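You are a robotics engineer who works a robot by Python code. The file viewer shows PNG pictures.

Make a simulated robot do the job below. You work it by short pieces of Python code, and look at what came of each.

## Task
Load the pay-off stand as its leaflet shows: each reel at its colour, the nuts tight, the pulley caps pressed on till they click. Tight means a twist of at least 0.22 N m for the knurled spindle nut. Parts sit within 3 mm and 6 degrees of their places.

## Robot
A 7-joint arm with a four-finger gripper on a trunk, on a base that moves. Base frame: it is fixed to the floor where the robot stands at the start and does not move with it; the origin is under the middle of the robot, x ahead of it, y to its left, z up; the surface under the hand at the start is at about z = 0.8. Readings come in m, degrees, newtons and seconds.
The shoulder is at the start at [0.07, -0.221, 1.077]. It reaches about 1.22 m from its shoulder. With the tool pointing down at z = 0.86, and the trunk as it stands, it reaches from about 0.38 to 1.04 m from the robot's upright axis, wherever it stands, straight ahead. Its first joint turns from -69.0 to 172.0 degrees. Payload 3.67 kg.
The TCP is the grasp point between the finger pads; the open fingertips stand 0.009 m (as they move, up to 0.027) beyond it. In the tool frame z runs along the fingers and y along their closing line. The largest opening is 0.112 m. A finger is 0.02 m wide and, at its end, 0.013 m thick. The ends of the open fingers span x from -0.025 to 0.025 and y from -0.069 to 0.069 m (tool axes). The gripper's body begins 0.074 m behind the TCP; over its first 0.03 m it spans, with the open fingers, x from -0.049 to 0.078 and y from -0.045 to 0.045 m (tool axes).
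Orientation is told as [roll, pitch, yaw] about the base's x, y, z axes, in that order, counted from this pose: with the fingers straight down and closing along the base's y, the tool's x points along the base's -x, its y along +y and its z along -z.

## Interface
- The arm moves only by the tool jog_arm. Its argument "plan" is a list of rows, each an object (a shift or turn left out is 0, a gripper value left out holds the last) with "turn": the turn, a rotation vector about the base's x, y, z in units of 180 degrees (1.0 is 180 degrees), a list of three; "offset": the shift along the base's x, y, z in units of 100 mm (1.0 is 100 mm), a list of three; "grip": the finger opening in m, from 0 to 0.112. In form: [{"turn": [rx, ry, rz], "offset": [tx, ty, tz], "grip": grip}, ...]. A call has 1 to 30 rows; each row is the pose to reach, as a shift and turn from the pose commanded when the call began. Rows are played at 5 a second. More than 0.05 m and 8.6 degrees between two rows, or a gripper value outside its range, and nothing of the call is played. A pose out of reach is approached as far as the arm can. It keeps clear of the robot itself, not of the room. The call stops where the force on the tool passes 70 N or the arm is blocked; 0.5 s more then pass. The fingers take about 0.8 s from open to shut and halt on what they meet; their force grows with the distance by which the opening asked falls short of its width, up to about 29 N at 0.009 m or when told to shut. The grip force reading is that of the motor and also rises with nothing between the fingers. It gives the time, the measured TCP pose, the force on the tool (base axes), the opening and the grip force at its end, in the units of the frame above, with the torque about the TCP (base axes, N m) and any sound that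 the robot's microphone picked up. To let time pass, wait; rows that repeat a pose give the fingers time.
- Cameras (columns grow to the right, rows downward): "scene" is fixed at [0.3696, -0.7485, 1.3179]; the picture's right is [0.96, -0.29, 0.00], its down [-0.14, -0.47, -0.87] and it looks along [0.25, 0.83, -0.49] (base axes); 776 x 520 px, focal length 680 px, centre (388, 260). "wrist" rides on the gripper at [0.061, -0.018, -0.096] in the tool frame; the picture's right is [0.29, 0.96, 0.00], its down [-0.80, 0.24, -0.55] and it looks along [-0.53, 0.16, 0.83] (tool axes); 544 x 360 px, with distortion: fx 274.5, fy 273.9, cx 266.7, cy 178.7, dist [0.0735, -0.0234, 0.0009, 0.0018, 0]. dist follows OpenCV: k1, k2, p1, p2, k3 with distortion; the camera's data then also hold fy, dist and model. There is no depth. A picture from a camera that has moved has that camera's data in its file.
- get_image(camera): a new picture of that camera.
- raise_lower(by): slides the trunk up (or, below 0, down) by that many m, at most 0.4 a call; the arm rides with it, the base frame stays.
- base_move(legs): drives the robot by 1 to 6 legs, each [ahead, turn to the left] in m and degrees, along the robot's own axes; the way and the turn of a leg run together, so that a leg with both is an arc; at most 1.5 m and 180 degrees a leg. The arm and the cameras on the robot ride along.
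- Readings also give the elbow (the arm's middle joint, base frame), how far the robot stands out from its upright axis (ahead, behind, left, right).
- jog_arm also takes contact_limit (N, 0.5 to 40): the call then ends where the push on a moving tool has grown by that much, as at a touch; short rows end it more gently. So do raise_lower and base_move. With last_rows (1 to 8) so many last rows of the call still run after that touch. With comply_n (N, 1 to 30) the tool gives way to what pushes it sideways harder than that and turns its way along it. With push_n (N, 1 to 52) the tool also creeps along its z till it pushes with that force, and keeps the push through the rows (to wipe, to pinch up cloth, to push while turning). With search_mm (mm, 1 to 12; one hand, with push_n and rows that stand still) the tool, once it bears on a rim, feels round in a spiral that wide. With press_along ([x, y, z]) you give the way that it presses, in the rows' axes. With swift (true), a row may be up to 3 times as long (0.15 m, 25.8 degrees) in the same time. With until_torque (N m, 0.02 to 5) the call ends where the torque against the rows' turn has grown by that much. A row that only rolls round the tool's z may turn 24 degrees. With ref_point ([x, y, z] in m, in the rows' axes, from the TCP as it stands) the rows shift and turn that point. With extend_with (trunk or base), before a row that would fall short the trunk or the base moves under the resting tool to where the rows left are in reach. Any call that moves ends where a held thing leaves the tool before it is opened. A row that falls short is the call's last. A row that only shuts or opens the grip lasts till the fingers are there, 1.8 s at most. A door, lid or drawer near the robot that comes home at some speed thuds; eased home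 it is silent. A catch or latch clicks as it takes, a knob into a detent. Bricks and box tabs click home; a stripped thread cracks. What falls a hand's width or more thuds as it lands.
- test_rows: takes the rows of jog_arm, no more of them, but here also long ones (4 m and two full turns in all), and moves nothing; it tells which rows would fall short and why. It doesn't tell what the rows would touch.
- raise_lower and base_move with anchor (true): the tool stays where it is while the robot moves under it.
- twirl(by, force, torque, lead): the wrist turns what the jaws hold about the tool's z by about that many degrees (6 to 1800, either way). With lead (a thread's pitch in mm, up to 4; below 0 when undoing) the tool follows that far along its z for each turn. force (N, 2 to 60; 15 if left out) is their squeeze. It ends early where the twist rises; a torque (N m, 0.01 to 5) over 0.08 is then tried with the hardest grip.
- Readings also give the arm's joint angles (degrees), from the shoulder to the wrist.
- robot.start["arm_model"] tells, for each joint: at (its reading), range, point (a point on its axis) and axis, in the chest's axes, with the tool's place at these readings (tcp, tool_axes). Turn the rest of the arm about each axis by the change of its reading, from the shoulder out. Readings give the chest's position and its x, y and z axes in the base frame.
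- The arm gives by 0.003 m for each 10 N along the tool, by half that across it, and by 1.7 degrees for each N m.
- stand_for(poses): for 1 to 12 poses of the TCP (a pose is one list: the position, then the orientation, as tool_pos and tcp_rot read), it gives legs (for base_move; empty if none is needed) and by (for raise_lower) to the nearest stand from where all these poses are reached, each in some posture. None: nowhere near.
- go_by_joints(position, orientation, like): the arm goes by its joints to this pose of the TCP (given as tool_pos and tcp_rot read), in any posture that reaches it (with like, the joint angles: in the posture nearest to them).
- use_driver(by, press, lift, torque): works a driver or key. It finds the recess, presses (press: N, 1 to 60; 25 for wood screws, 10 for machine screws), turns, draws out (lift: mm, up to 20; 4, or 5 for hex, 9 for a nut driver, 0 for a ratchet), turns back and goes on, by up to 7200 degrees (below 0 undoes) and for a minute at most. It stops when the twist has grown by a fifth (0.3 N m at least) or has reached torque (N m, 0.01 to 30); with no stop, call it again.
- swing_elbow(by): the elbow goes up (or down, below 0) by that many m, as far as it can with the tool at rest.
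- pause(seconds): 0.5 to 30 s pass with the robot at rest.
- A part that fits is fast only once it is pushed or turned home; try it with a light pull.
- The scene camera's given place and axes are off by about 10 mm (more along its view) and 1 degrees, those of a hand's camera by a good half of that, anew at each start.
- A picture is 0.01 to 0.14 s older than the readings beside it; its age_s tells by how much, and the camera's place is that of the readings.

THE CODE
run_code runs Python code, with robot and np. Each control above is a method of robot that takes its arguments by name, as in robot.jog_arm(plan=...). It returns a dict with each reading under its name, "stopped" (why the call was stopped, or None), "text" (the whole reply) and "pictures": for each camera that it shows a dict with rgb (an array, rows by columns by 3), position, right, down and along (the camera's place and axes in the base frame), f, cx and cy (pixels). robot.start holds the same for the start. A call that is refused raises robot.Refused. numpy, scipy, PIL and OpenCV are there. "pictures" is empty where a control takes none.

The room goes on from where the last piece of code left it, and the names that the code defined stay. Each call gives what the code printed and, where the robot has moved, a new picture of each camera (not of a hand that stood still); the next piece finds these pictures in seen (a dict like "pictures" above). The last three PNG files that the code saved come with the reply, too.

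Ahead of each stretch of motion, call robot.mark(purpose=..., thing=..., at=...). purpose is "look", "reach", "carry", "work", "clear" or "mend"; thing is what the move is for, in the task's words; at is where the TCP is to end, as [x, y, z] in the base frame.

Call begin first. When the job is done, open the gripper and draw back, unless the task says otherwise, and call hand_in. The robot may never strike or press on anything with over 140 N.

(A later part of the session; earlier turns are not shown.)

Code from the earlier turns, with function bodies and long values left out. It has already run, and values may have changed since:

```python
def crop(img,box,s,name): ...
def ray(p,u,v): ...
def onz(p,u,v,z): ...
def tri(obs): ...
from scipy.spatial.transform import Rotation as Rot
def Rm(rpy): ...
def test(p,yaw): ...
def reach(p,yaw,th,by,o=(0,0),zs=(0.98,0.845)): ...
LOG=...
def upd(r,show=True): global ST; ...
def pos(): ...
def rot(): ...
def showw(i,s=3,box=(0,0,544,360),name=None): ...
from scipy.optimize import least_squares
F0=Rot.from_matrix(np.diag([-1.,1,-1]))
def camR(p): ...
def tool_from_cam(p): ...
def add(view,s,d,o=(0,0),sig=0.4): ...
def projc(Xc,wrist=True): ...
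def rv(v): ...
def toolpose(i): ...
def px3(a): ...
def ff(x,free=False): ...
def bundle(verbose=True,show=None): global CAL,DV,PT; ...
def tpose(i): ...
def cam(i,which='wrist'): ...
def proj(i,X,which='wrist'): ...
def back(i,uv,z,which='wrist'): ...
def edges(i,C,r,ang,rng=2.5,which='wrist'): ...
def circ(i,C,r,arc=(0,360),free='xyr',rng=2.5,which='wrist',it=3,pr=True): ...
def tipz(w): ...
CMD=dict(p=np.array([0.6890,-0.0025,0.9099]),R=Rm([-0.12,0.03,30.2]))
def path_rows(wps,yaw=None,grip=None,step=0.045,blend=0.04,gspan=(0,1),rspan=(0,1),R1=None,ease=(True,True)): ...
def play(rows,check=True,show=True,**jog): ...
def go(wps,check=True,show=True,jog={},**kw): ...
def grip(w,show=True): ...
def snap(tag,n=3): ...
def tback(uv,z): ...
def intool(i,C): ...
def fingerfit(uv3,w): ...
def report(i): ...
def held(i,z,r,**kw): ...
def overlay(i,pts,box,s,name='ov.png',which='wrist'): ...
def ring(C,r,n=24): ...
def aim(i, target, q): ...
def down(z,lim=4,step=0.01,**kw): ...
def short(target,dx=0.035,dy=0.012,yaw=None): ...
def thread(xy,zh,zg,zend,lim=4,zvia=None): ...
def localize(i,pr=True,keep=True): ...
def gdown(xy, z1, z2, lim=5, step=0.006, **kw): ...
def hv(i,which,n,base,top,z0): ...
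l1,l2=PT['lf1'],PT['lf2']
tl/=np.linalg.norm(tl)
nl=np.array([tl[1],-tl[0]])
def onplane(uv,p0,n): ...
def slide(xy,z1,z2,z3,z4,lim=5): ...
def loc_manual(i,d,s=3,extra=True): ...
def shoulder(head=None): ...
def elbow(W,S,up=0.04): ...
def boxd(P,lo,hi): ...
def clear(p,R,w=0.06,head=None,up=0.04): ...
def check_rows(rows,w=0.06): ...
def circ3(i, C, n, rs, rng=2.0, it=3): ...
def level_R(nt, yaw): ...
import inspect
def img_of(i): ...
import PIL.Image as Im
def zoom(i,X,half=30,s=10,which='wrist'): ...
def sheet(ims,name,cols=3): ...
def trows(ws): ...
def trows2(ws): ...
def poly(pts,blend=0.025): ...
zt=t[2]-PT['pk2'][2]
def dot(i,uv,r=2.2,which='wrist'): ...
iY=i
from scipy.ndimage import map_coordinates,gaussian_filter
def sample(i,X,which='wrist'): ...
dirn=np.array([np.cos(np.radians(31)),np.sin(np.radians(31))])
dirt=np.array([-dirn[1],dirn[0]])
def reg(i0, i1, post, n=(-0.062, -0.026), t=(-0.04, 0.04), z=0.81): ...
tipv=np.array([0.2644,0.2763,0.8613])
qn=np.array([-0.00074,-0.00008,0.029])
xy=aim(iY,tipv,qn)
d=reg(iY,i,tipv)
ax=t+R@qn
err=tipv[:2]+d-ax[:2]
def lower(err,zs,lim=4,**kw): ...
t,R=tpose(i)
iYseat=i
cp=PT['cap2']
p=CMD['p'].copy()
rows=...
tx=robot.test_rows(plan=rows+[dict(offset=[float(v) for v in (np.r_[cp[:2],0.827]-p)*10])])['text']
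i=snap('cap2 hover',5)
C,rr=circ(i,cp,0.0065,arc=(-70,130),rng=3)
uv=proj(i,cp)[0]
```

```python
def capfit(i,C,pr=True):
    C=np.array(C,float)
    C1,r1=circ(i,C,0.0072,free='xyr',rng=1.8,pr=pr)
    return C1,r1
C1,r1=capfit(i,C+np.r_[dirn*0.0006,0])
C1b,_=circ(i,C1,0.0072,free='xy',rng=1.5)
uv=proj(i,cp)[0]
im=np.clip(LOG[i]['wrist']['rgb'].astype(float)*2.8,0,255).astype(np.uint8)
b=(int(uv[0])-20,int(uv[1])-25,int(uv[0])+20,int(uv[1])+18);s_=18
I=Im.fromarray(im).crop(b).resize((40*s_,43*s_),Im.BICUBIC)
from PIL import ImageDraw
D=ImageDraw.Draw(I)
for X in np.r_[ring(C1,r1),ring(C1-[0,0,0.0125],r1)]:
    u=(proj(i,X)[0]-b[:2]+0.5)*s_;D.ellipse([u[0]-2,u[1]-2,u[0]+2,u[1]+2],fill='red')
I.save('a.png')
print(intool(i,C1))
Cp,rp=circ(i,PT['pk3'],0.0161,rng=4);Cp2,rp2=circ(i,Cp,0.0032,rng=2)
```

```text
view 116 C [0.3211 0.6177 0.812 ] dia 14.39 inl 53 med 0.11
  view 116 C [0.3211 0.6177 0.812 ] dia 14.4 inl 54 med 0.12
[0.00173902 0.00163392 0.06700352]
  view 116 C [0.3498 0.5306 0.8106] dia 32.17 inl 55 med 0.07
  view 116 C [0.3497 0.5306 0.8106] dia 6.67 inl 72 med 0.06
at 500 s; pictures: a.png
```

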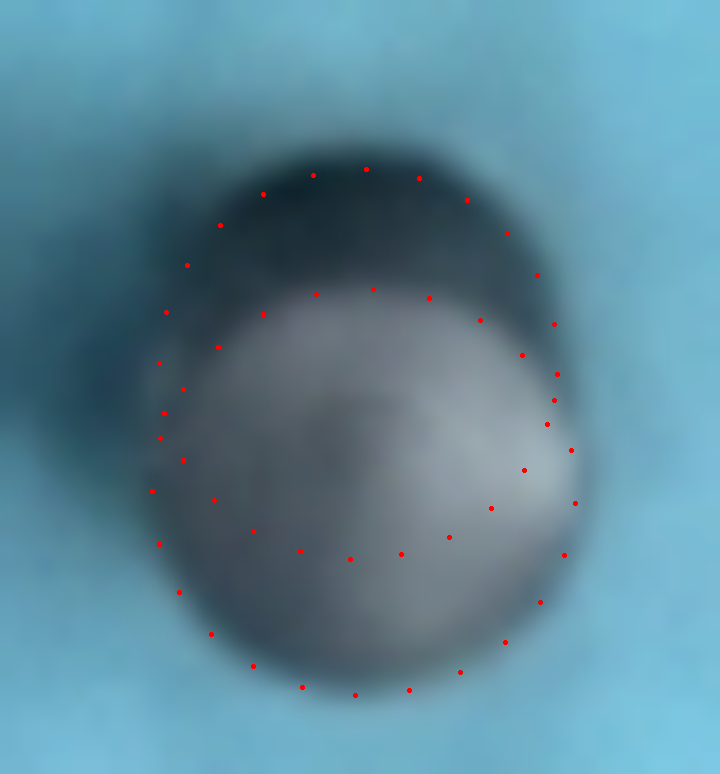

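```python
PT['cap2']=np.r_[C1[:2]-dirn*0.0002,0.8128];cp=PT['cap2']
xy=aim(i,cp,np.array([0,0,0.02]));print(xy)
r=go([[xy[0],xy[1],0.858],[xy[0],xy[1],0.8295]],step=0.02,blend=0.01,grip=0.03)
i=snap('cap2 low',5);t,R=tpose(i)
C1,r1=circ(i,cp,0.0072,rng=3);print(t,intool(i,C1))
uv=proj(i,cp)[0]
overlay(i,np.r_[ring(C1,r1)],(int(uv[0])-50,int(uv[1])-50,int(uv[0])+50,int(uv[1])+40),8)
```

```text
[0.32136761 0.6185993 ]
t 500.9 pos [0.321, 0.6177, 0.8307] rot [0.2, 0.0, 30.0] F [0.1, 0.1, 0.6] T [0.0, -0.03, 0.01] w 0.0295 ff 0.0  
   > joints allow a turn about the tool's z of: [270.0, -80.0]
   read-cmd mm [-0.4 -0.9  1.2]
  view 117 C [0.3208 0.6177 0.8128] dia 14.77 inl 42 med 0.21
[0.32131053 0.61746558 0.83115368] [0.00031897 0.00043703 0.01835589]
at 501 s; pictures: scene, wrist, ov.png
```

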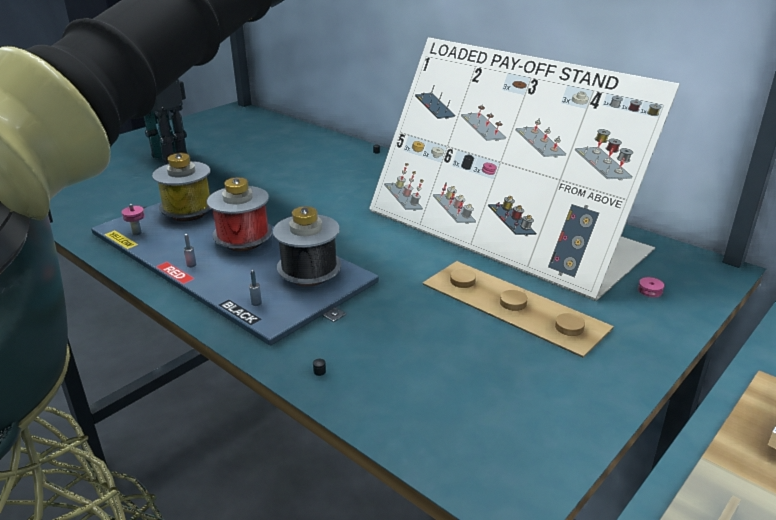

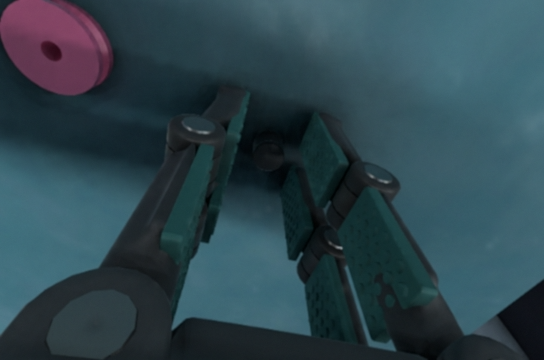

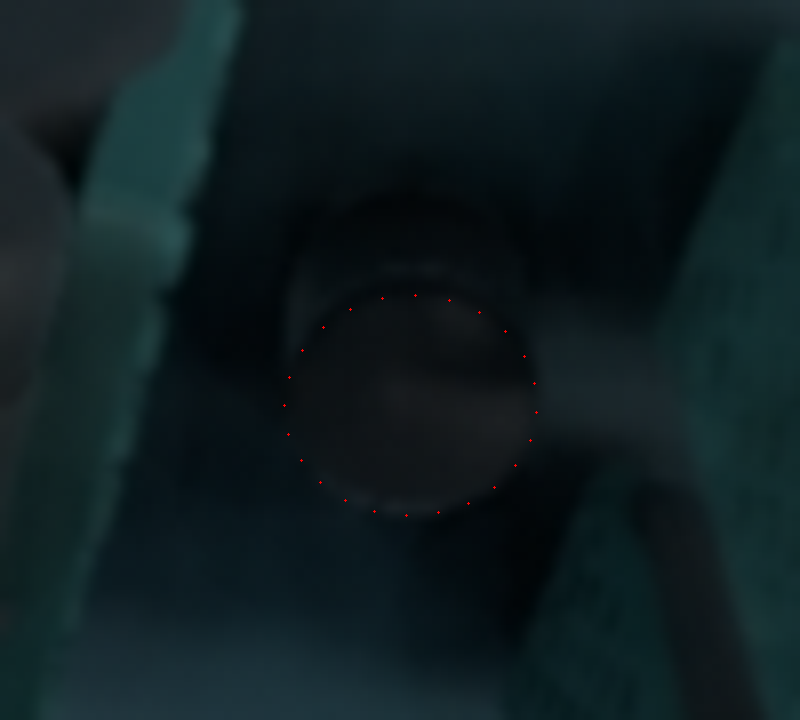

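```python
off=[-0.004,0.002,-0.014]
r=play([dict(offset=off,grip=0.02),dict(offset=off,grip=0.0),dict(offset=off,grip=0.0),dict(offset=off,grip=0.0)],False,True)
i=snap('cap2 held',5);t,R=tpose(i);print(t,r['gripper_width'])
zt=t[2]-cp[2]
def bright(i,box,s,g,pts=None,name='a.png'):
    im=np.clip(LOG[i]['wrist']['rgb'].astype(float)*g,0,255).astype(np.uint8)
    I=Im.fromarray(im).crop(box).resize(((box[2]-box[0])*s,(box[3]-box[1])*s),Im.BICUBIC);D=ImageDraw.Draw(I)
    if pts is not None:
        for u in (proj(i,pts)-box[:2]+0.5)*s: D.ellipse([u[0]-1.5,u[1]-1.5,u[0]+1.5,u[1]+1.5],fill='red')
    I.save(name)
bright(i,(215,90,325,200),8,2.5,ring(t+R@[0,0,zt],0.0072))
```

```text
t 502.0 pos [0.3206, 0.6169, 0.8291] rot [0.2, 0.0, 30.0] F [0.6, -0.9, 0.5] T [0.02, 0.01, 0.01] w 0.0099 ff 29.3  
   > mean force: [-0.04, 0.11, -0.51]
   > joints allow a turn about the tool's z of: [270.0, -80.0]
   read-cmd mm [-0.4 -1.9  1. ]
[0.32025787 0.61732924 0.8292078 ] 0.0099
at 502 s; pictures: scene, wrist, a.png
```

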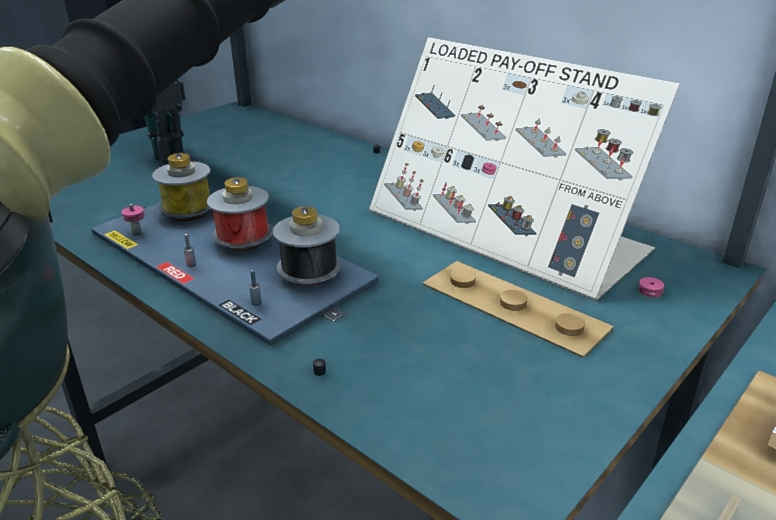

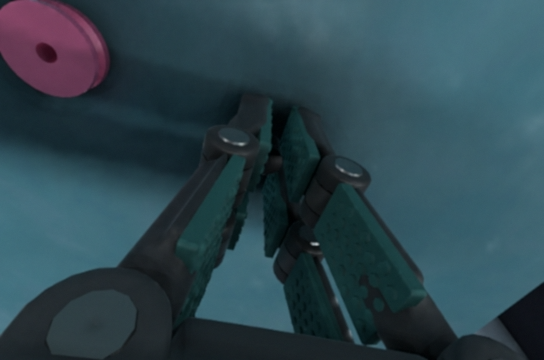

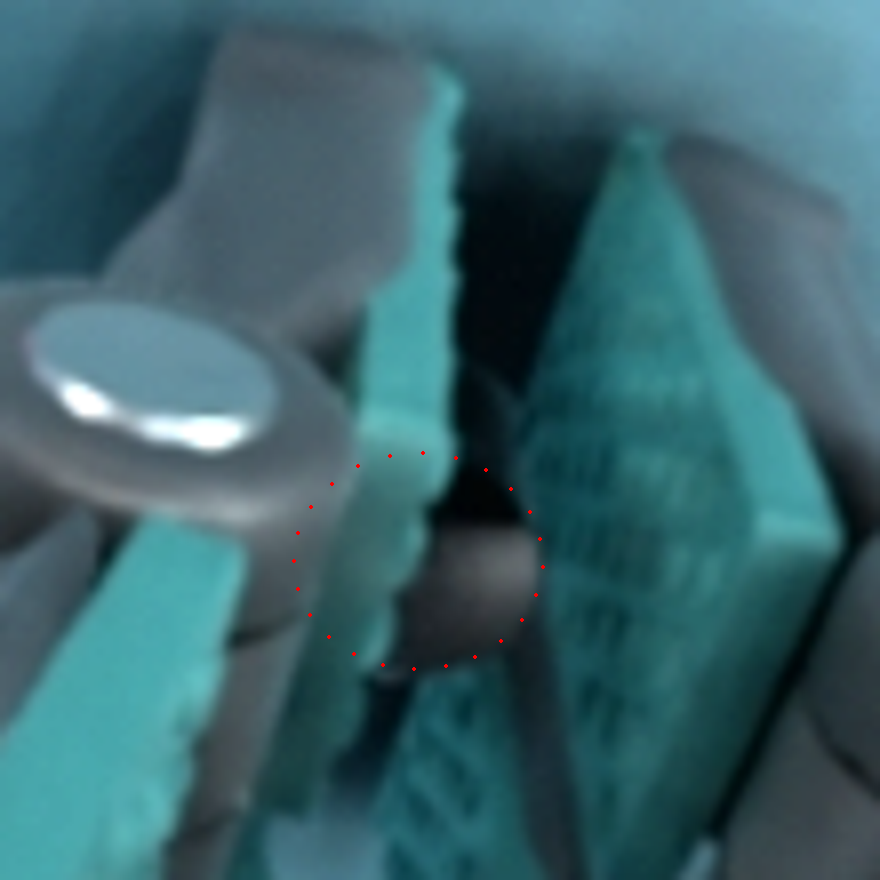

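```python
po=np.array([0.2644,0.2763,0.8613])
robot.mark(purpose='carry',thing='pulley cap',at=[po[0],po[1],0.882])
p=CMD['p'].copy()
xy=po[:2]+[0.0007,0.0009]
rows=path_rows([[p[0],p[1],0.955],[xy[0],xy[1],0.955],[xy[0],xy[1],0.898]],yaw=30,blend=0.035)
for x in rows: print((CMD['p']+np.array(x['offset'])/10).round(3))
r=play(rows,True,True)
i=snap('cap2 hover post',5)
d=reg(iY,i,po)
qc=np.array([0,0,0.0297])
t,R=tpose(i);ax=t+R@qc;err=po[:2]+d-ax[:2];print('axis',ax.round(4),'err mm',(err*1e3).round(2))
d2=reg(iYseat,i,po);ts,Rs=tpose(iYseat);pin_s=(ts+Rs@np.array([-0.00077,-0.00003,0.02]))[:2];print('from seat view err',((pin_s+d2-ax[:2])*1e3).round(2))
bright(i,(205,70,335,200),7,1.8,np.r_[ring(t+R@[0,0,zt],0.0072),ring(np.r_[po[:2]+d,0.8497],0.0161)])
```

```text
[0.321 0.619 0.845]
[0.321 0.619 0.876]
[0.321 0.619 0.918]
[0.318 0.601 0.952]
[0.311 0.561 0.955]
[0.305 0.519 0.955]
[0.298 0.478 0.955]
[0.291 0.437 0.955]
[0.285 0.396 0.955]
[0.278 0.355 0.955]
[0.271 0.314 0.955]
[0.266 0.28  0.937]
[0.265 0.277 0.91 ]
[0.265 0.277 0.898]
t 505.2 pos [0.2645, 0.274, 0.9004] rot [0.2, 0.0, 30.0] F [0.1, 0.2, 0.4] T [0.0, 0.01, -0.03] w 0.0099 ff 29.0  
   > joints allow a turn about the tool's z of: [290.0, -100.0]
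   read-cmd mm [-0.6 -3.2  2.4]
reg shift mm [-0.21 -1.05] rms 4.4 std 39.4 n 5064
axis [0.2653 0.2747 0.8703] err mm [-1.08  0.56]
reg shift mm [-0.07 -0.23] rms 10.5 std 35.2 n 7036
from seat view err [-0.34  0.95]
at 505 s; pictures: scene, wrist, a.png
```

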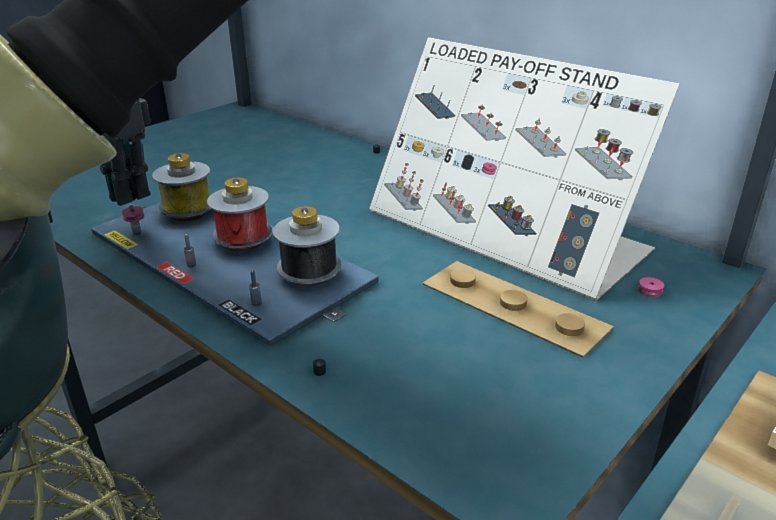

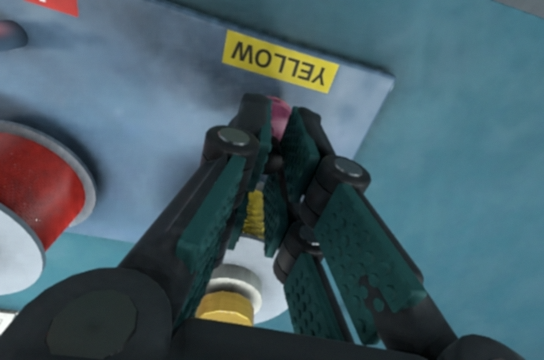

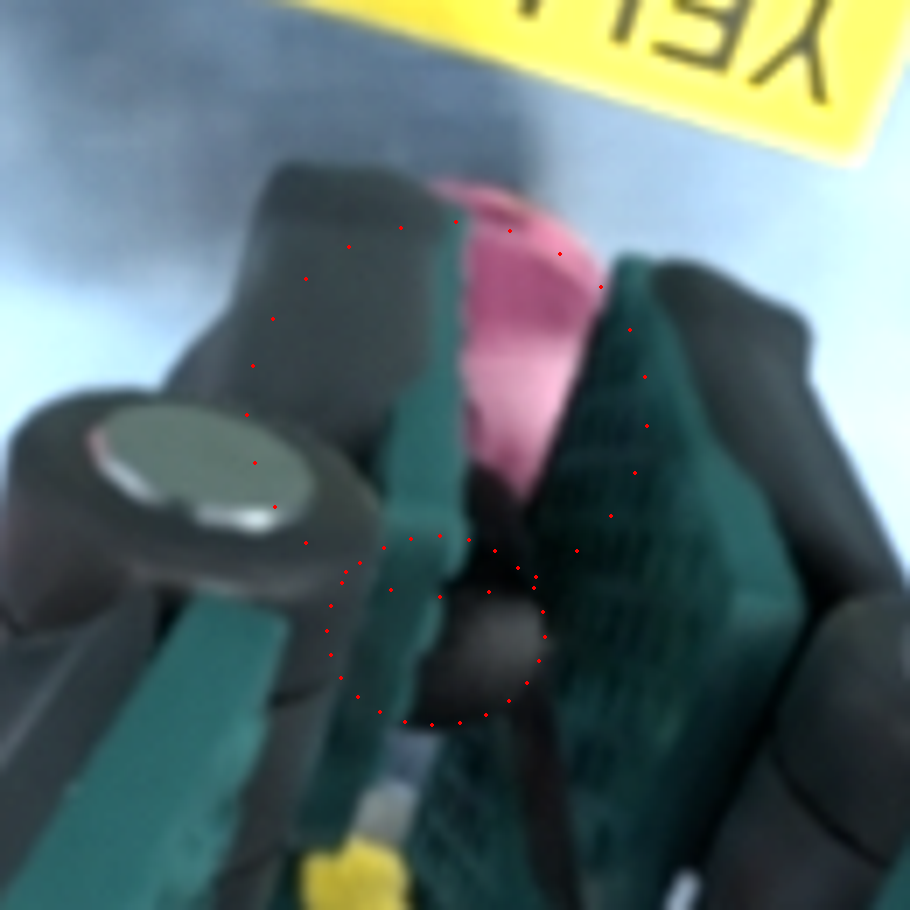

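```python
print(r['text'])
e=np.array([-0.0007,0.00075])
r=lower(e,[0.895,0.892],4)
def caperr(i,iref,po,iseat,qs):
    t,R=tpose(i);ax=t+R@qc
    e1=po[:2]+reg(iref,i,po)-ax[:2]
    ts,Rs=tpose(iseat);pin_s=(ts+Rs@np.array([qs[0],qs[1],0.02]))[:2];e2=pin_s+reg(iseat,i,po)-ax[:2]
    print('cap bottom',ax.round(4),'err',(e1*1e3).round(2),(e2*1e3).round(2));return (e1+e2)/2
i=snap('cap2 near',3);e=caperr(i,iY,po,iYseat,[-0.00077,-0.00003])
```

```text
time: 505.2
tool_pos: [0.2645, 0.274, 0.9004]
tcp_rot: [0.2, 0.0, 30.0]
force: [0.1, 0.2, 0.4]
torque: [0.0, 0.01, -0.03]
gripper_width: 0.0099
finger_force: 29.0
joint angles: [122.1, 5.9, 73.9, 132.8, 107.5, 60.3, -69.5]
elbow: [0.569, -0.0242, 1.3461]
joints allow a turn about the tool's z of: [290.0, -100.0]
trunk travel left (down, up): [-0.528, 0.312]
robot x, y, heading: [-0.0009, -0.0, 22.9]
stands out: [0.613, 0.28, 0.3, 0.334]
chest position: [0.0006, 0.0005, 1.0787]
chest axes: [[0.9219, 0.3873, -0.0002], [-0.3873, 0.9219, 0.0002], [0.0002, -0.0001, 1.0]]
t 506.0 pos [0.2657, 0.2766, 0.8929] rot [0.2, 0.0, 30.0] F [0.4, 0.0, -0.3] T [0.02, 0.01, 0.01] w 0.0099 ff 27.8  
   > joints allow a turn about the tool's z of: [230.0, -100.0]
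reg shift mm [0.   0.01] rms 5.3 std 39.4 n 5064
reg shift mm [0.14 0.83] rms 9.6 std 35.6 n 6780
cap bottom [0.2652 0.2771 0.863 ] err [-0.76 -0.79] [-0.02 -0.41]
at 506 s; pictures: scene, wrist
```

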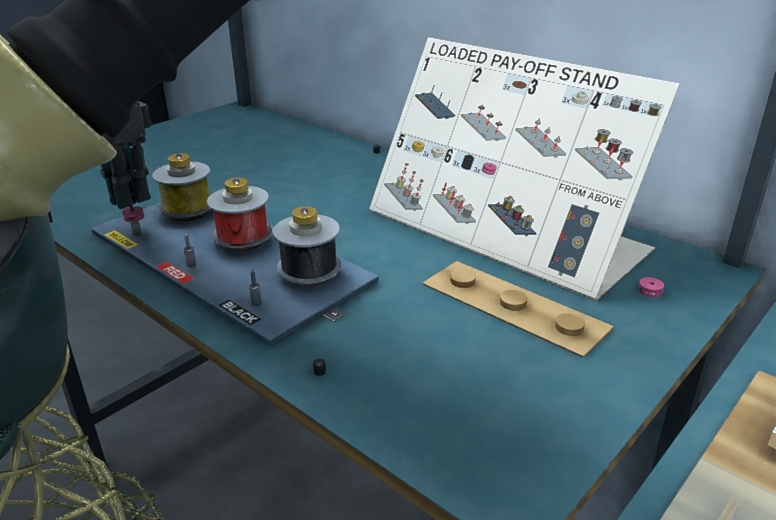

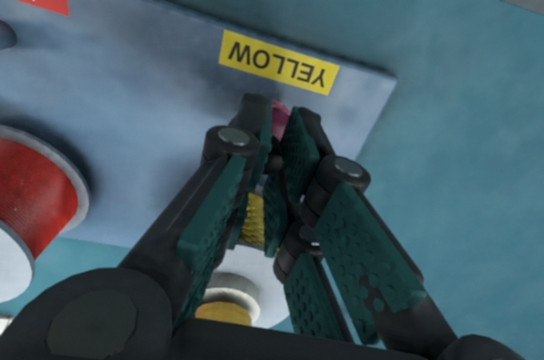

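```python
r=lower(e*0.8,[0.8905,0.888,0.886,0.884,0.882,0.880,0.878],5)
r=upd(robot.pause(seconds=0.5))
i=snap('cap2 touch',3);e=caperr(i,iY,po,iYseat,[-0.00077,-0.00003])
t,R=tpose(i)
bright(i,(205,70,335,200),7,1.8,np.r_[ring(t+R@[0,0,zt],0.0072)])
```

```text
t 508.1 pos [0.2632, 0.2761, 0.8822] rot [0.2, 0.0, 30.0] F [-1.1, 0.2, 1.7] T [-0.04, -0.01, -0.05] w 0.0099 ff 29.4 STOP stopped in row 7: the force on the tool changed by as much as was asked; the commanded pose now lies on the row's line, as far along as the tool got
   > joints allow a turn about the tool's z of: [220.0, -100.0]
   > stopped in row 7: the force on the tool changed by as much as was asked; the commanded pose now lies on the row's line, as far along as the tool got
t 508.6 pos [0.2632, 0.276, 0.8822] rot [0.2, 0.0, 30.0] F [0.3, 0.4, 0.4] T [-0.01, -0.01, 0.02] w 0.0099 ff 29.1  
   > mean force: [0.05, 0.5, 1.57]
reg shift mm [-0.43  0.01] rms 6.4 std 39.4 n 5064
reg shift mm [-0.28  0.81] rms 8.0 std 35.1 n 7076
cap bottom [0.2634 0.2766 0.8531] err [ 0.53 -0.29] [1.27 0.08]
at 509 s; pictures: scene, wrist, a.png
```

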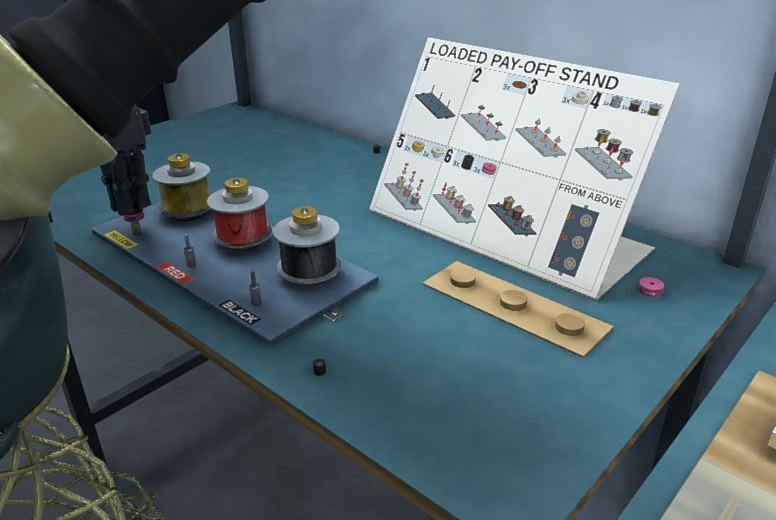

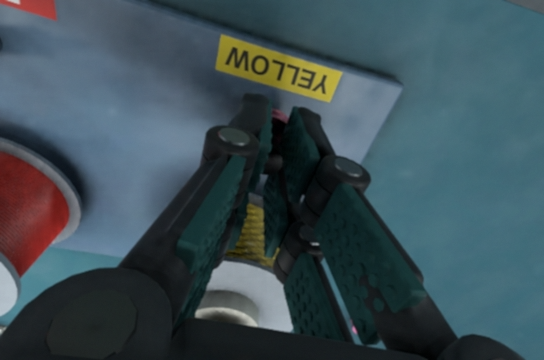

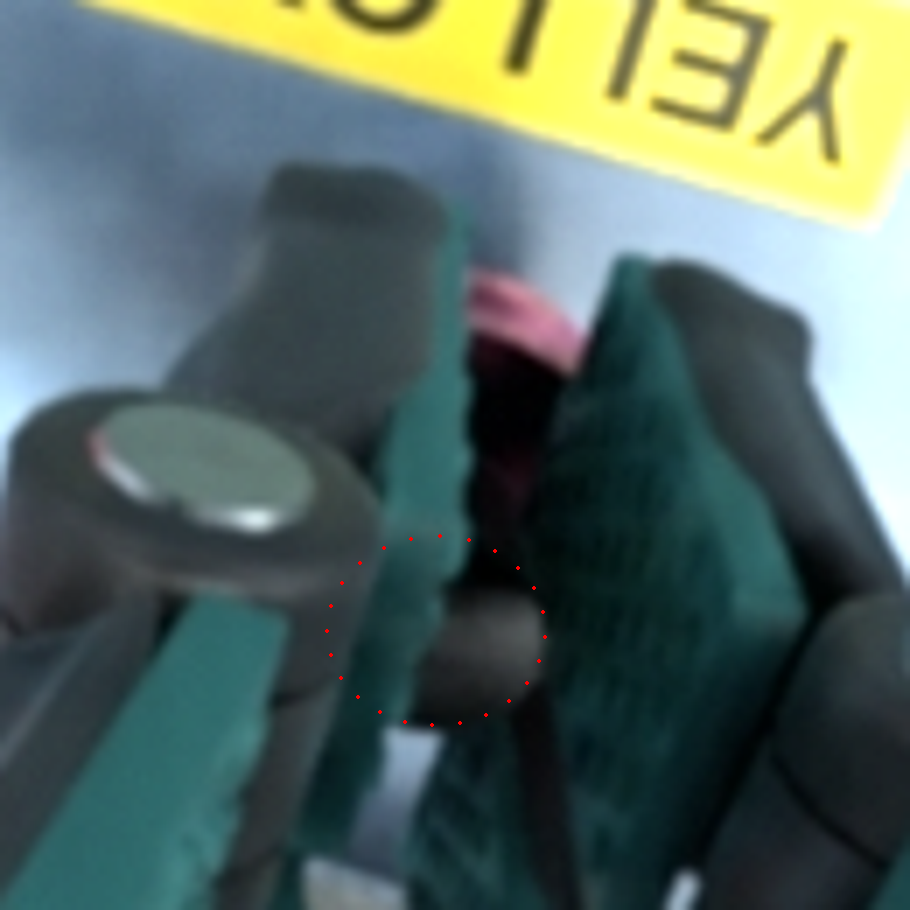

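```python
robot.mark(purpose='work',thing='pulley cap',at=[po[0],po[1],0.880])
z0=CMD['p'][2];print(CMD['p'])
rows=[dict(offset=[0.004,0.0,-0.012*k]) for k in range(1,10)]
r=upd(robot.jog_arm(plan=rows,contact_limit=20));print(r['text'])
i=snap('cap2 press',3);t,R=tpose(i);print(t)
bright(i,(205,70,335,200),7,1.8,np.r_[ring(t+R@[0,0,zt],0.0072)])
```

```text
[0.26408867 0.27747002 0.88199   ]
t 510.8 pos [0.263, 0.2761, 0.8805] rot [0.1, 0.1, 30.1] F [-1.5, -2.9, 0.8] T [-0.07, 0.08, 0.02] w 0.0099 ff 28.8 STOP stopped in row 8: the force on the tool changed by as much as was asked; the commanded pose now lies on the row's line, as far along as the tool got
   > joints allow a turn about the tool's z of: [220.0, -100.0]
   > heard: snap
   > stopped in row 8: the force on the tool changed by as much as was asked; the commanded pose now lies on the row's line, as far along as the tool got
time: 510.8
tool_pos: [0.263, 0.2761, 0.8805]
tcp_rot: [0.1, 0.1, 30.1]
force: [-1.5, -2.9, 0.8]
torque: [-0.07, 0.08, 0.02]
gripper_width: 0.0099
finger_force: 28.8
joint angles: [121.1, 4.8, 72.4, 132.9, 105.5, 59.2, -68.3]
elbow: [0.5712, -0.0112, 1.3391]
joints allow a turn about the tool's z of: [220.0, -100.0]
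trunk travel left (down, up): [-0.528, 0.312]
robot x, y, heading: [-0.0008, -0.0, 22.9]
stands out: [0.618, 0.28, 0.3, 0.325]
chest position: [0.0005, 0.0004, 1.0785]
chest axes: [[0.9218, 0.3876, -0.0001], [-0.3876, 0.9218, 0.0002], [0.0001, -0.0002, 1.0]]
heard: snap
stopped in row 8: the force on the tool changed by as much as was asked; the commanded pose now lies on the row's line, as far along as the tool got
[0.26321806 0.276251   0.88142621]
at 511 s; pictures: scene, wrist, a.png
```

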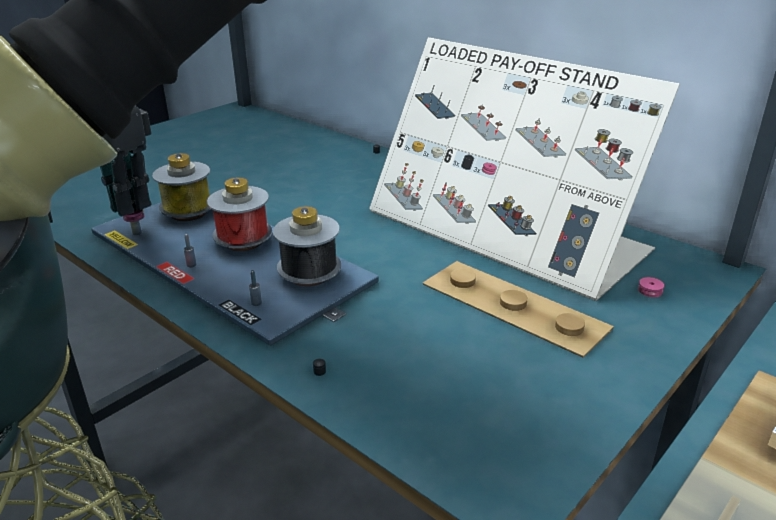

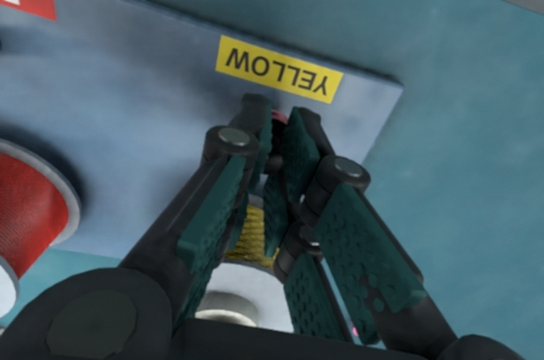

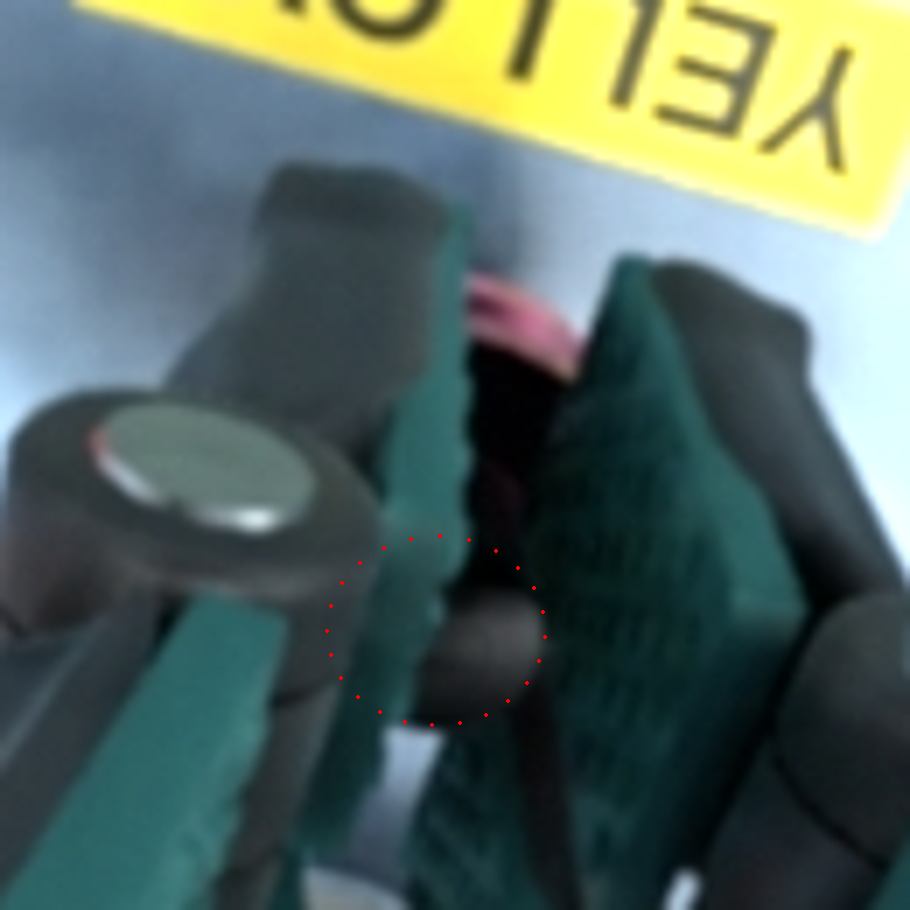

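```python
off=[-0.001,-0.003,0.016]
r=upd(robot.jog_arm(plan=[dict(offset=[o/2 for o in off]),dict(offset=off),dict(offset=off),dict(offset=off)]));print(r['text'])
i=snap('cap2 pull',3);t,R=tpose(i);print(t)
```

```text
t 511.6 pos [0.263, 0.276, 0.8805] rot [0.2, 0.2, 30.1] F [-1.3, -2.9, -2.3] T [-0.04, 0.08, 0.02] w 0.0099 ff 28.8  
   > mean force: [-1.47, -2.73, -2.66]
   > joints allow a turn about the tool's z of: [230.0, -100.0]
time: 511.6
tool_pos: [0.263, 0.276, 0.8805]
tcp_rot: [0.2, 0.2, 30.1]
force: [-1.3, -2.9, -2.3]
mean force: [-1.47, -2.73, -2.66]
torque: [-0.04, 0.08, 0.02]
gripper_width: 0.0099
finger_force: 28.8
joint angles: [121.0, 4.9, 72.4, 132.9, 105.5, 59.1, -68.4]
elbow: [0.5712, -0.0112, 1.3391]
joints allow a turn about the tool's z of: [230.0, -100.0]
trunk travel left (down, up): [-0.528, 0.312]
robot x, y, heading: [-0.0008, -0.0, 22.9]
stands out: [0.618, 0.28, 0.3, 0.326]
chest position: [0.0005, 0.0004, 1.0786]
chest axes: [[0.9219, 0.3875, -0.0001], [-0.3875, 0.9219, 0.0002], [0.0002, -0.0002, 1.0]]
[0.26305317 0.27572047 0.88130969]
at 512 s; pictures: scene, wrist
```

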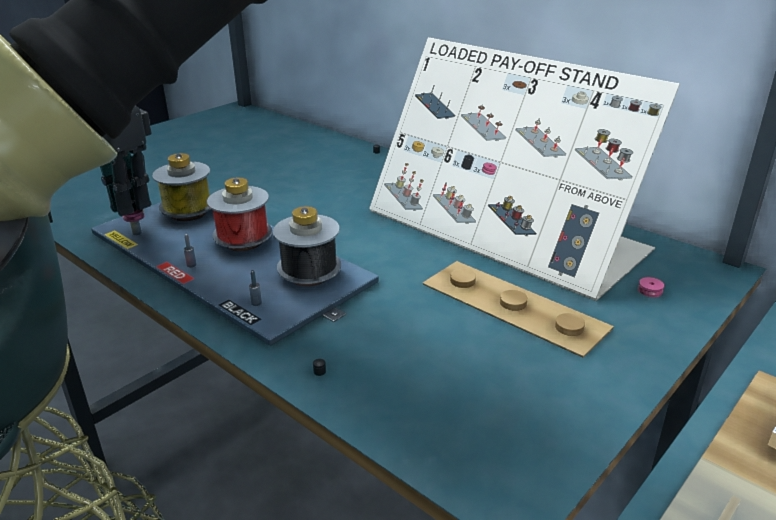

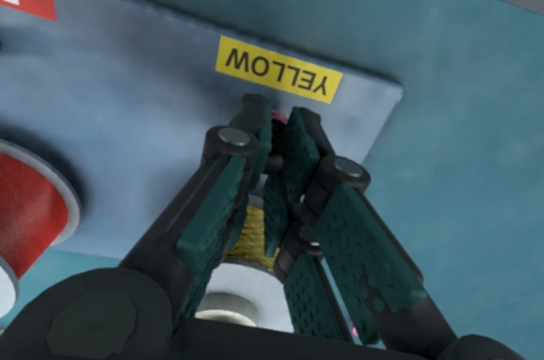

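```python
CMD['p']=np.array([0.2642,0.2772,0.8815]);CMD['R']=Rm([0,0,30])
def tpath(ws,dh=0):
    Z=Rot.from_euler('z',dh,degrees=True);rows=[]
    for p,R in ws: rows.append(dict(offset=[float(x) for x in (Z.apply(p)-CMD['p'])*10],turn=[float(x) for x in (Z*R*CMD['R'].inv()).as_rotvec(degrees=True)/180]))
    return robot.test_rows(plan=[dict(offset=[0,0,0.8])]+rows)['text'][:200]
c3=PT['cap3'];pR=PT['pR'];U=Rm([0,0,30])
print('n,t of cap3',(c3-l1)[:2]@nl,(c3-l1)[:2]@tl, 'nl',nl, np.degrees(np.arctan2(nl[1],nl[0])))
for h in [22.9,20,18,16,14,12]:
    dh=22.9-h
    print(h,'pR:',tpath([([0.36,0.3,0.96],U),([pR[0],pR[1],0.96],U),([pR[0],pR[1],0.86],U)],dh))
    for lean in (0,8,12):
        Rl=Rm([0,-lean,30]);pp=np.r_[c3[:2],0.806]-(Rl*F0).apply([0,0,0.023])
        print('   cap3 lean',lean,tpath([([0.45,0.45,0.96],U),(pp+[-0.02,-0.01,0.07],Rl),(pp,Rl)],dh),clear(pp,Rl,0.03,head=h))
```

```text
n,t of cap3 0.20874339496217206 0.17723733523072271 nl [0.85635129 0.51639371] 31.090658172969974
22.9 pR: would fall short: row 4 (row 4: joint 4 at its end (1 is at the shoulder); short by 0.038 m and 0.0 degrees; the last pose is in reach with the trunk moved by -0.1 m; with extend_with the robot looks 
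   cap3 lean 0 every row is in reach {'arm': np.float64(0.026), 'grip': np.float64(0.141), 'wall': np.float64(-0.014), 'low': np.float64(0.802), 'E': [0.61, 0.05, 1.1]}
   cap3 lean 8 every row is in reach {'arm': np.float64(0.035), 'grip': np.float64(0.138), 'wall': np.float64(0.0), 'low': np.float64(0.7986), 'E': [0.63, 0.03, 1.1]}
   cap3 lean 12 every row is in reach {'arm': np.float64(0.04), 'grip': np.float64(0.137), 'wall': np.float64(0.008), 'low': np.float64(0.7969), 'E': [0.63, 0.02, 1.1]}
20 pR: every row is in reach
   cap3 lean 0 every row is in reach {'arm': np.float64(0.032), 'grip': np.float64(0.141), 'wall': np.float64(-0.014), 'low': np.float64(0.802), 'E': [0.6, 0.06, 1.1]}
   cap3 lean 8 every row is in reach {'arm': np.float64(0.039), 'grip': np.float64(0.138), 'wall': np.float64(0.0), 'low': np.float64(0.7986), 'E': [0.61, 0.03, 1.1]}
   cap3 lean 12 every row is in reach {'arm': np.float64(0.044), 'grip': np.float64(0.137), 'wall': np.float64(0.008), 'low': np.float64(0.7969), 'E': [0.62, 0.02, 1.1]}
18 pR: every row is in reach
   cap3 lean 0 every row is in reach {'arm': np.float64(0.036), 'grip': np.float64(0.141), 'wall': np.float64(-0.014), 'low': np.float64(0.802), 'E': [0.59, 0.06, 1.1]}
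   cap3 lean 8 every row is in reach {'arm': np.float64(0.042), 'grip': np.float64(0.138), 'wall': np.float64(0.0), 'low': np.float64(0.7986), 'E': [0.6, 0.03, 1.1]}
   cap3 lean 12 every row is in reach {'arm': np.float64(0.047), 'grip': np.float64(0.137), 'wall': np.float64(0.008), 'low': np.float64(0.7969), 'E': [0.61, 0.02, 1.1]}
16 pR: every row is in reach
   cap3 lean 0 every row is in reach {'arm': np.float64(0.04), 'grip': np.float64(0.141), 'wall': np.float64(-0.014), 'low': np.float64(0.802), 'E': [0.58, 0.07, 1.1]}
   cap3 lean 8 every row is in reach {'arm': np.float64(0.046), 'grip': np.float64(0.138), 'wall': np.float64(0.0), 'low': np.float64(0.7986), 'E': [0.59, 0.04, 1.1]}
   cap3 lean 12 every row is in reach {'arm': np.float64(0.05), 'grip': np.float64(0.137), 'wall': np.float64(0.008), 'low': np.float64(0.7969), 'E': [0.6, 0.02, 1.1]}
14 pR: every row is in reach
   cap3 lean 0 every row is in reach {'arm': np.float64(0.044), 'grip': np.float64(0.141), 'wall': np.float64(-0.014), 'low': np.float64(0.802), 'E': [0.57, 0.07, 1.1]}
   cap3 lean 8 every row is in reach {'arm': np.float64(0.049), 'grip': np.float64(0.138), 'wall': np.float64(0.0), 'low': np.float64(0.7986), 'E': [0.58, 0.04, 1.1]}
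   cap3 lean 12 every row is in reach {'arm': np.float64(0.053), 'grip': np.float64(0.137), 'wall': np.float64(0.008), 'low': np.float64(0.7969), 'E': [0.59, 0.03, 1.1]}
12 pR: every row is in reach
   cap3 lean 0 every row is in reach {'arm': np.float64(0.048), 'grip': np.float64(0.141), 'wall': np.float64(-0.014), 'low': np.float64(0.802), 'E': [0.55, 0.07, 1.1]}
   cap3 lean 8 every row is in reach {'arm': np.float64(0.052), 'grip': np.float64(0.138), 'wall': np.float64(0.0), 'low': np.float64(0.7986), 'E': [0.57, 0.04, 1.1]}
   cap3 lean 12 every row is in reach {'arm': np.float64(0.056), 'grip': np.float64(0.137), 'wall': np.float64(0.008), 'low': np.float64(0.7969), 'E': [0.58, 0.03, 1.1]}
at 512 s; pictures: scene, wrist
```

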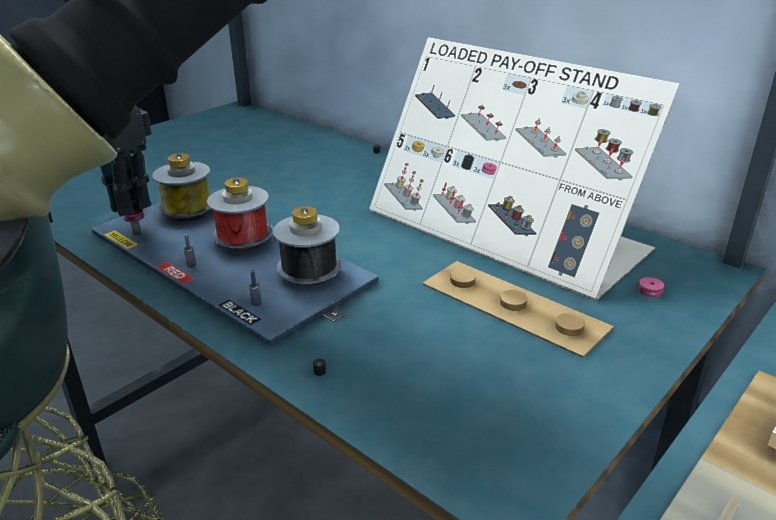

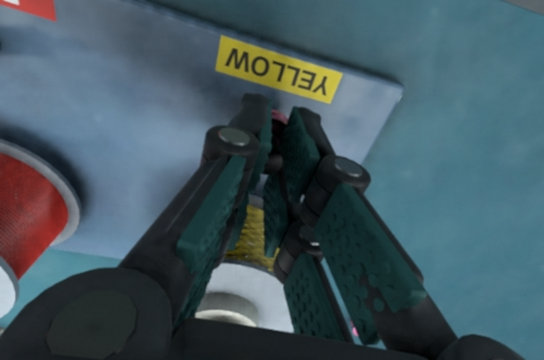

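```python
pB=PT['pB'];c1_=PT['cap1'];k1=PT['pk1']
for h in [10,8,6,4,2]:
    dh=22.9-h
    Rl=Rm([0,-5,30]);pp=np.r_[c3[:2],0.8065]-(Rl*F0).apply([-0.017,0,0.025])
    print(h,'cap3',tpath([([0.45,0.45,0.96],U),(pp+[-0.02,-0.01,0.07],Rl),(pp,Rl)],dh)[:110],clear(pp,Rl,0.03,head=h))
    pq=np.r_[pR[:2],0.855]-(Rl*F0).apply([-0.017,0,0.025])
    print('   pR lean',tpath([([0.36,0.3,0.96],U),(pq+[0,0,0.08],Rl),(pq-[0,0,0.01],Rl)],dh)[:110])
    print('   pB',tpath([([0.45,0.2,0.96],U),([pB[0],pB[1],0.96],U),([pB[0],pB[1],0.86],U)],dh)[:110])
    print('   cap1',tpath([([0.45,0.2,0.96],U),([0.5,-0.05,0.96],U),([c1_[0],c1_[1],0.93],U),([c1_[0],c1_[1],0.825],U)],dh)[:110])
    print('   pk1',tpath([([0.45,0.2,0.96],U),([0.7,-0.1,0.96],U),([k1[0],k1[1],0.9],U),([k1[0],k1[1],0.825],U)],dh)[:110])
```

```text
10 cap3 every row is in reach {'arm': np.float64(0.057), 'grip': np.float64(0.136), 'wall': np.float64(0.012), 'low': np.float64(0.8008), 'E': [0.56, 0.04, 1.1]}
   pR lean every row is in reach
   pB every row is in reach
   cap1 would fall short: row 5 (row 5: joint 4 at its end (1 is at the shoulder); short by 0.105 m and 0.0 degrees; t
   pk1 every row is in reach
8 cap3 every row is in reach {'arm': np.float64(0.061), 'grip': np.float64(0.136), 'wall': np.float64(0.012), 'low': np.float64(0.8008), 'E': [0.55, 0.04, 1.1]}
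   pR lean every row is in reach
   pB every row is in reach
   cap1 every row is in reach
   pk1 every row is in reach
6 cap3 every row is in reach {'arm': np.float64(0.064), 'grip': np.float64(0.136), 'wall': np.float64(0.012), 'low': np.float64(0.8008), 'E': [0.54, 0.05, 1.1]}
   pR lean every row is in reach
   pB every row is in reach
   cap1 every row is in reach
   pk1 every row is in reach
4 cap3 every row is in reach {'arm': np.float64(0.068), 'grip': np.float64(0.136), 'wall': np.float64(0.012), 'low': np.float64(0.8008), 'E': [0.53, 0.05, 1.1]}
   pR lean every row is in reach
   pB every row is in reach
   cap1 every row is in reach
   pk1 every row is in reach
2 cap3 would fall short: row 4 (row 4: joint 2 at its end (1 is at the shoulder); short by 0.038 m and 0.0 degrees; n {'arm': np.float64(0.072), 'grip': np.float64(0.136), 'wall': np.float64(0.012), 'low': np.float64(0.8008), 'E': [0.52, 0.06, 1.1]}
   pR lean every row is in reach
   pB every row is in reach
   cap1 every row is in reach
   pk1 every row is in reach
at 512 s; pictures: scene, wrist
```

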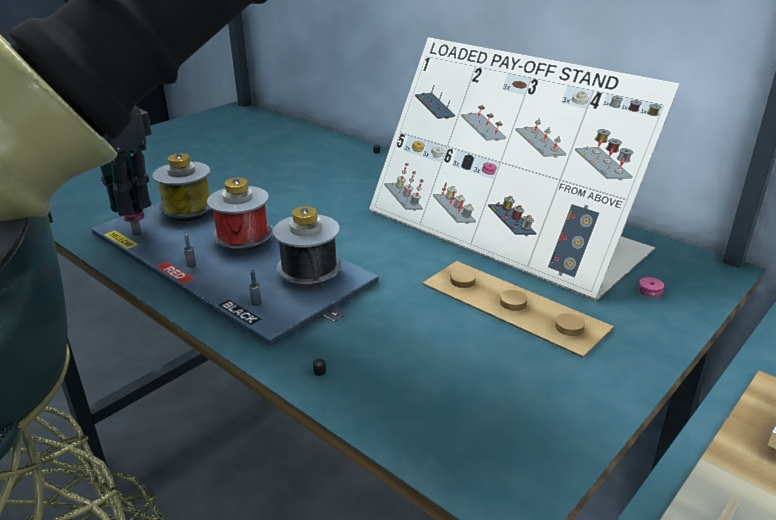

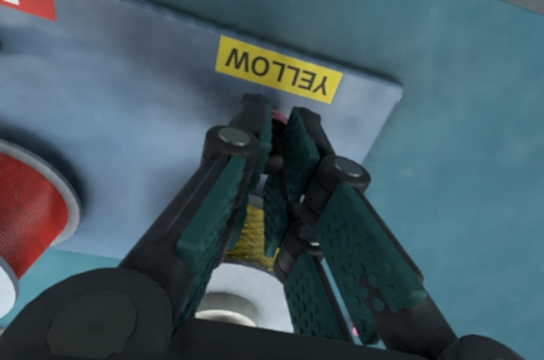

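```python
am=robot.start['arm_model'];print(am)
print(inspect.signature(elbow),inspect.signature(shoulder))
```

```text
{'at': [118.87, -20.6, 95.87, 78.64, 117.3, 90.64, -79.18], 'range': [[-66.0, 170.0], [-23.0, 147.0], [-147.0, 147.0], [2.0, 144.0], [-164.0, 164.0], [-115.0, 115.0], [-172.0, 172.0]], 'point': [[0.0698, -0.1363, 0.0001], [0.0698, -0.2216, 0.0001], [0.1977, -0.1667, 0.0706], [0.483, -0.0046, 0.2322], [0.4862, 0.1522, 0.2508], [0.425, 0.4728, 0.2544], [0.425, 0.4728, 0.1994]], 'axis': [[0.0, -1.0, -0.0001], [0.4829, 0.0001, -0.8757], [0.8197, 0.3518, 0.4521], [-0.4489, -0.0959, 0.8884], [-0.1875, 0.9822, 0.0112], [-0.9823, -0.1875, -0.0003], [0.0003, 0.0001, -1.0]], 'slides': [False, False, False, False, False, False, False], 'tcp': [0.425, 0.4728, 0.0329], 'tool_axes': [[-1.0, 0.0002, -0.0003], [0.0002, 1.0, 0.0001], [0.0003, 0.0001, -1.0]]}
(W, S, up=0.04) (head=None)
at 512 s; pictures: none, as the robot has not moved
```

```python
A0=np.array(am['at']);RG=np.array(am['range']);AP=np.array(am['point']);AX=np.array(am['axis']);AX/=np.linalg.norm(AX,axis=1)[:,None]
def fk(q):
    R=Rot.identity();t=np.zeros(3);P=[]
    for k in range(7):
        P.append(R.apply(AP[k])+t)
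        Rk=Rot.from_rotvec(AX[k]*np.radians(q[k]-A0[k]));t=t+R.apply(AP[k]-Rk.apply(AP[k]));R=R*Rk
    return R.apply(am['tcp'])+t,R*Rot.from_matrix(np.array(am['tool_axes']).T),np.array(P)
def ik_family(p,R,h,zs=np.arange(0.85,1.5,0.04),q0=(100,0,90,90,100,85,-80)):
    Z=Rot.from_euler('z',h,degrees=True);ch=np.array([0,0,1.078]);pc=Z.inv().apply(np.array(p)-ch);Rc=Z.inv()*R*F0;out=[]
    for z in zs:
        def f(q):
            t,Rr,P=fk(q);return np.r_[(t-pc)*100,(Rr*Rc.inv()).as_rotvec()*10,(P[3][2]+1.078-z)*30]
        s=least_squares(f,np.array(q0,float),bounds=(RG[:,0],RG[:,1]))
        if np.abs(s.fun).max()<0.05: out.append((round(z,2),s.x.round(0).tolist(),(Z.apply(fk(s.x)[2][3])+ch).round(2).tolist()))
    return out
Rl=Rm([0,-5,30]);pp=np.r_[c3[:2],0.8065]-(Rl*F0).apply([-0.017,0,0.025])
for h in (6,14):
    print('h',h)
    for o in ik_family(pp,Rl,h): print('  ',o)
print('cap2 at 22.9 was',LOG[117]['joints'])
```

```text
h 6
   (np.float64(0.97), [75.0, -22.0, 113.0, 50.0, 57.0, 98.0, -138.0], [0.52, 0.06, 0.97])
   (np.float64(1.01), [81.0, -20.0, 102.0, 50.0, 70.0, 93.0, -135.0], [0.54, 0.05, 1.01])
   (np.float64(1.05), [86.0, -20.0, 92.0, 50.0, 82.0, 87.0, -134.0], [0.54, 0.04, 1.05])
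   (np.float64(1.09), [92.0, -20.0, 82.0, 50.0, 93.0, 81.0, -134.0], [0.54, 0.05, 1.09])
   (np.float64(1.13), [98.0, -21.0, 72.0, 50.0, 105.0, 76.0, -135.0], [0.54, 0.05, 1.13])
h 14
   (np.float64(0.89), [65.0, -17.0, 132.0, 59.0, 36.0, 109.0, -142.0], [0.52, 0.08, 0.89])
   (np.float64(0.93), [71.0, -13.0, 120.0, 59.0, 51.0, 104.0, -136.0], [0.55, 0.06, 0.93])
   (np.float64(0.97), [76.0, -10.0, 110.0, 59.0, 63.0, 98.0, -132.0], [0.57, 0.04, 0.97])
   (np.float64(1.01), [82.0, -9.0, 101.0, 59.0, 73.0, 93.0, -130.0], [0.58, 0.04, 1.01])
   (np.float64(1.05), [87.0, -8.0, 92.0, 59.0, 82.0, 87.0, -129.0], [0.59, 0.03, 1.05])
   (np.float64(1.09), [92.0, -8.0, 83.0, 59.0, 91.0, 82.0, -128.0], [0.59, 0.03, 1.09])
   (np.float64(1.13), [97.0, -9.0, 74.0, 59.0, 101.0, 76.0, -129.0], [0.58, 0.04, 1.13])
   (np.float64(1.17), [102.0, -11.0, 65.0, 59.0, 111.0, 70.0, -131.0], [0.57, 0.05, 1.17])
   (np.float64(1.21), [108.0, -15.0, 55.0, 59.0, 124.0, 64.0, -134.0], [0.55, 0.07, 1.21])
   (np.float64(1.25), [114.0, -20.0, 41.0, 59.0, 142.0, 58.0, -141.0], [0.51, 0.11, 1.25])
cap2 at 22.9 was [107.6, -20.1, 70.7, 80.2, 112.0, 68.8, -93.9]
at 512 s; pictures: none, as the robot has not moved
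```

```python
pk=PT['pk3'];p=CMD['p'].copy()
rows=path_rows([[p[0],p[1],0.955],[pk[0],pk[1],0.955],[pk[0],pk[1],0.88]],yaw=30,grip=0.048,gspan=(0.2,1),blend=0.035)
for x in rows: print((CMD['p']+np.array(x['offset'])/10).round(3))
tx=robot.test_rows(plan=rows+[dict(offset=[float(v) for v in (np.r_[pk[:2],0.826]-p)*10])])['text'];print(tx)
assert tx.startswith('every')
robot.mark(purpose='clear',thing='pulley cap',at=[p[0],p[1],0.95])
r=grip(0.03)
i=snap('cap2 released',3);t,R=tpose(i)
bright(i,(205,90,335,220),6,1.8,None,'b.png')
robot.mark(purpose='reach',thing='pulley',at=[pk[0],pk[1],0.828])
r=play(rows,False,True)
i=snap('pk3 hover');localize(i)
C,rr=circ(i,pk,0.0161,rng=3.5)
C2,rr2=circ(i,C,0.0032,rng=1.6)
print(intool(i,C2))
img=np.mean([robot.get_image(camera='scene')['pictures']['scene']['rgb'].astype(float) for _ in range(5)],0).astype(np.uint8)
crop(img,(100,180,170,250),10,'c.png')
```

```text
[0.264 0.277 0.899]
[0.265 0.278 0.931]
[0.274 0.307 0.955]
[0.288 0.348 0.955]
[0.302 0.389 0.955]
[0.315 0.429 0.955]
[0.329 0.47  0.955]
[0.343 0.51  0.953]
[0.35  0.531 0.921]
[0.35  0.531 0.893]
[0.35  0.531 0.88 ]
every row is in reach
t 512.6 pos [0.2632, 0.276, 0.8804] rot [0.4, 0.2, 30.1] F [0.5, 0.2, -0.8] T [-0.01, 0.0, 0.01] w 0.0303 ff 0.1  
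   > mean force: [0.22, -0.07, -0.25]
   > joints allow a turn about the tool's z of: [220.0, -100.0]
   read-cmd mm [-1.  -1.2 -1.1]
t 515.3 pos [0.3484, 0.5303, 0.8805] rot [0.1, -0.1, 30.0] F [0.1, -0.1, 0.3] T [-0.01, 0.01, 0.02] w 0.0485 ff 0.0  
   > joints allow a turn about the tool's z of: [130.0, -80.0]
   read-cmd mm [-1.2 -0.8  0.5]
loc 125 ['pk3'] maxres px 0.07
125 vis-cmd [-0.97 -0.26  0.91] read-cmd [-1.23 -0.85  0.5 ] cam-cmd [ 0.64 -0.02  1.47] rot [ 6.000e-02 -3.000e-02  3.008e+01]
  view 125 C [0.3497 0.5311 0.8106] dia 32.25 inl 65 med 0.11
  view 125 C [0.3497 0.5311 0.8106] dia 6.47 inl 72 med 0.1
[-0.00097446 -0.00037439  0.070301  ]
at 515 s; pictures: scene, wrist, b.png, c.png
```

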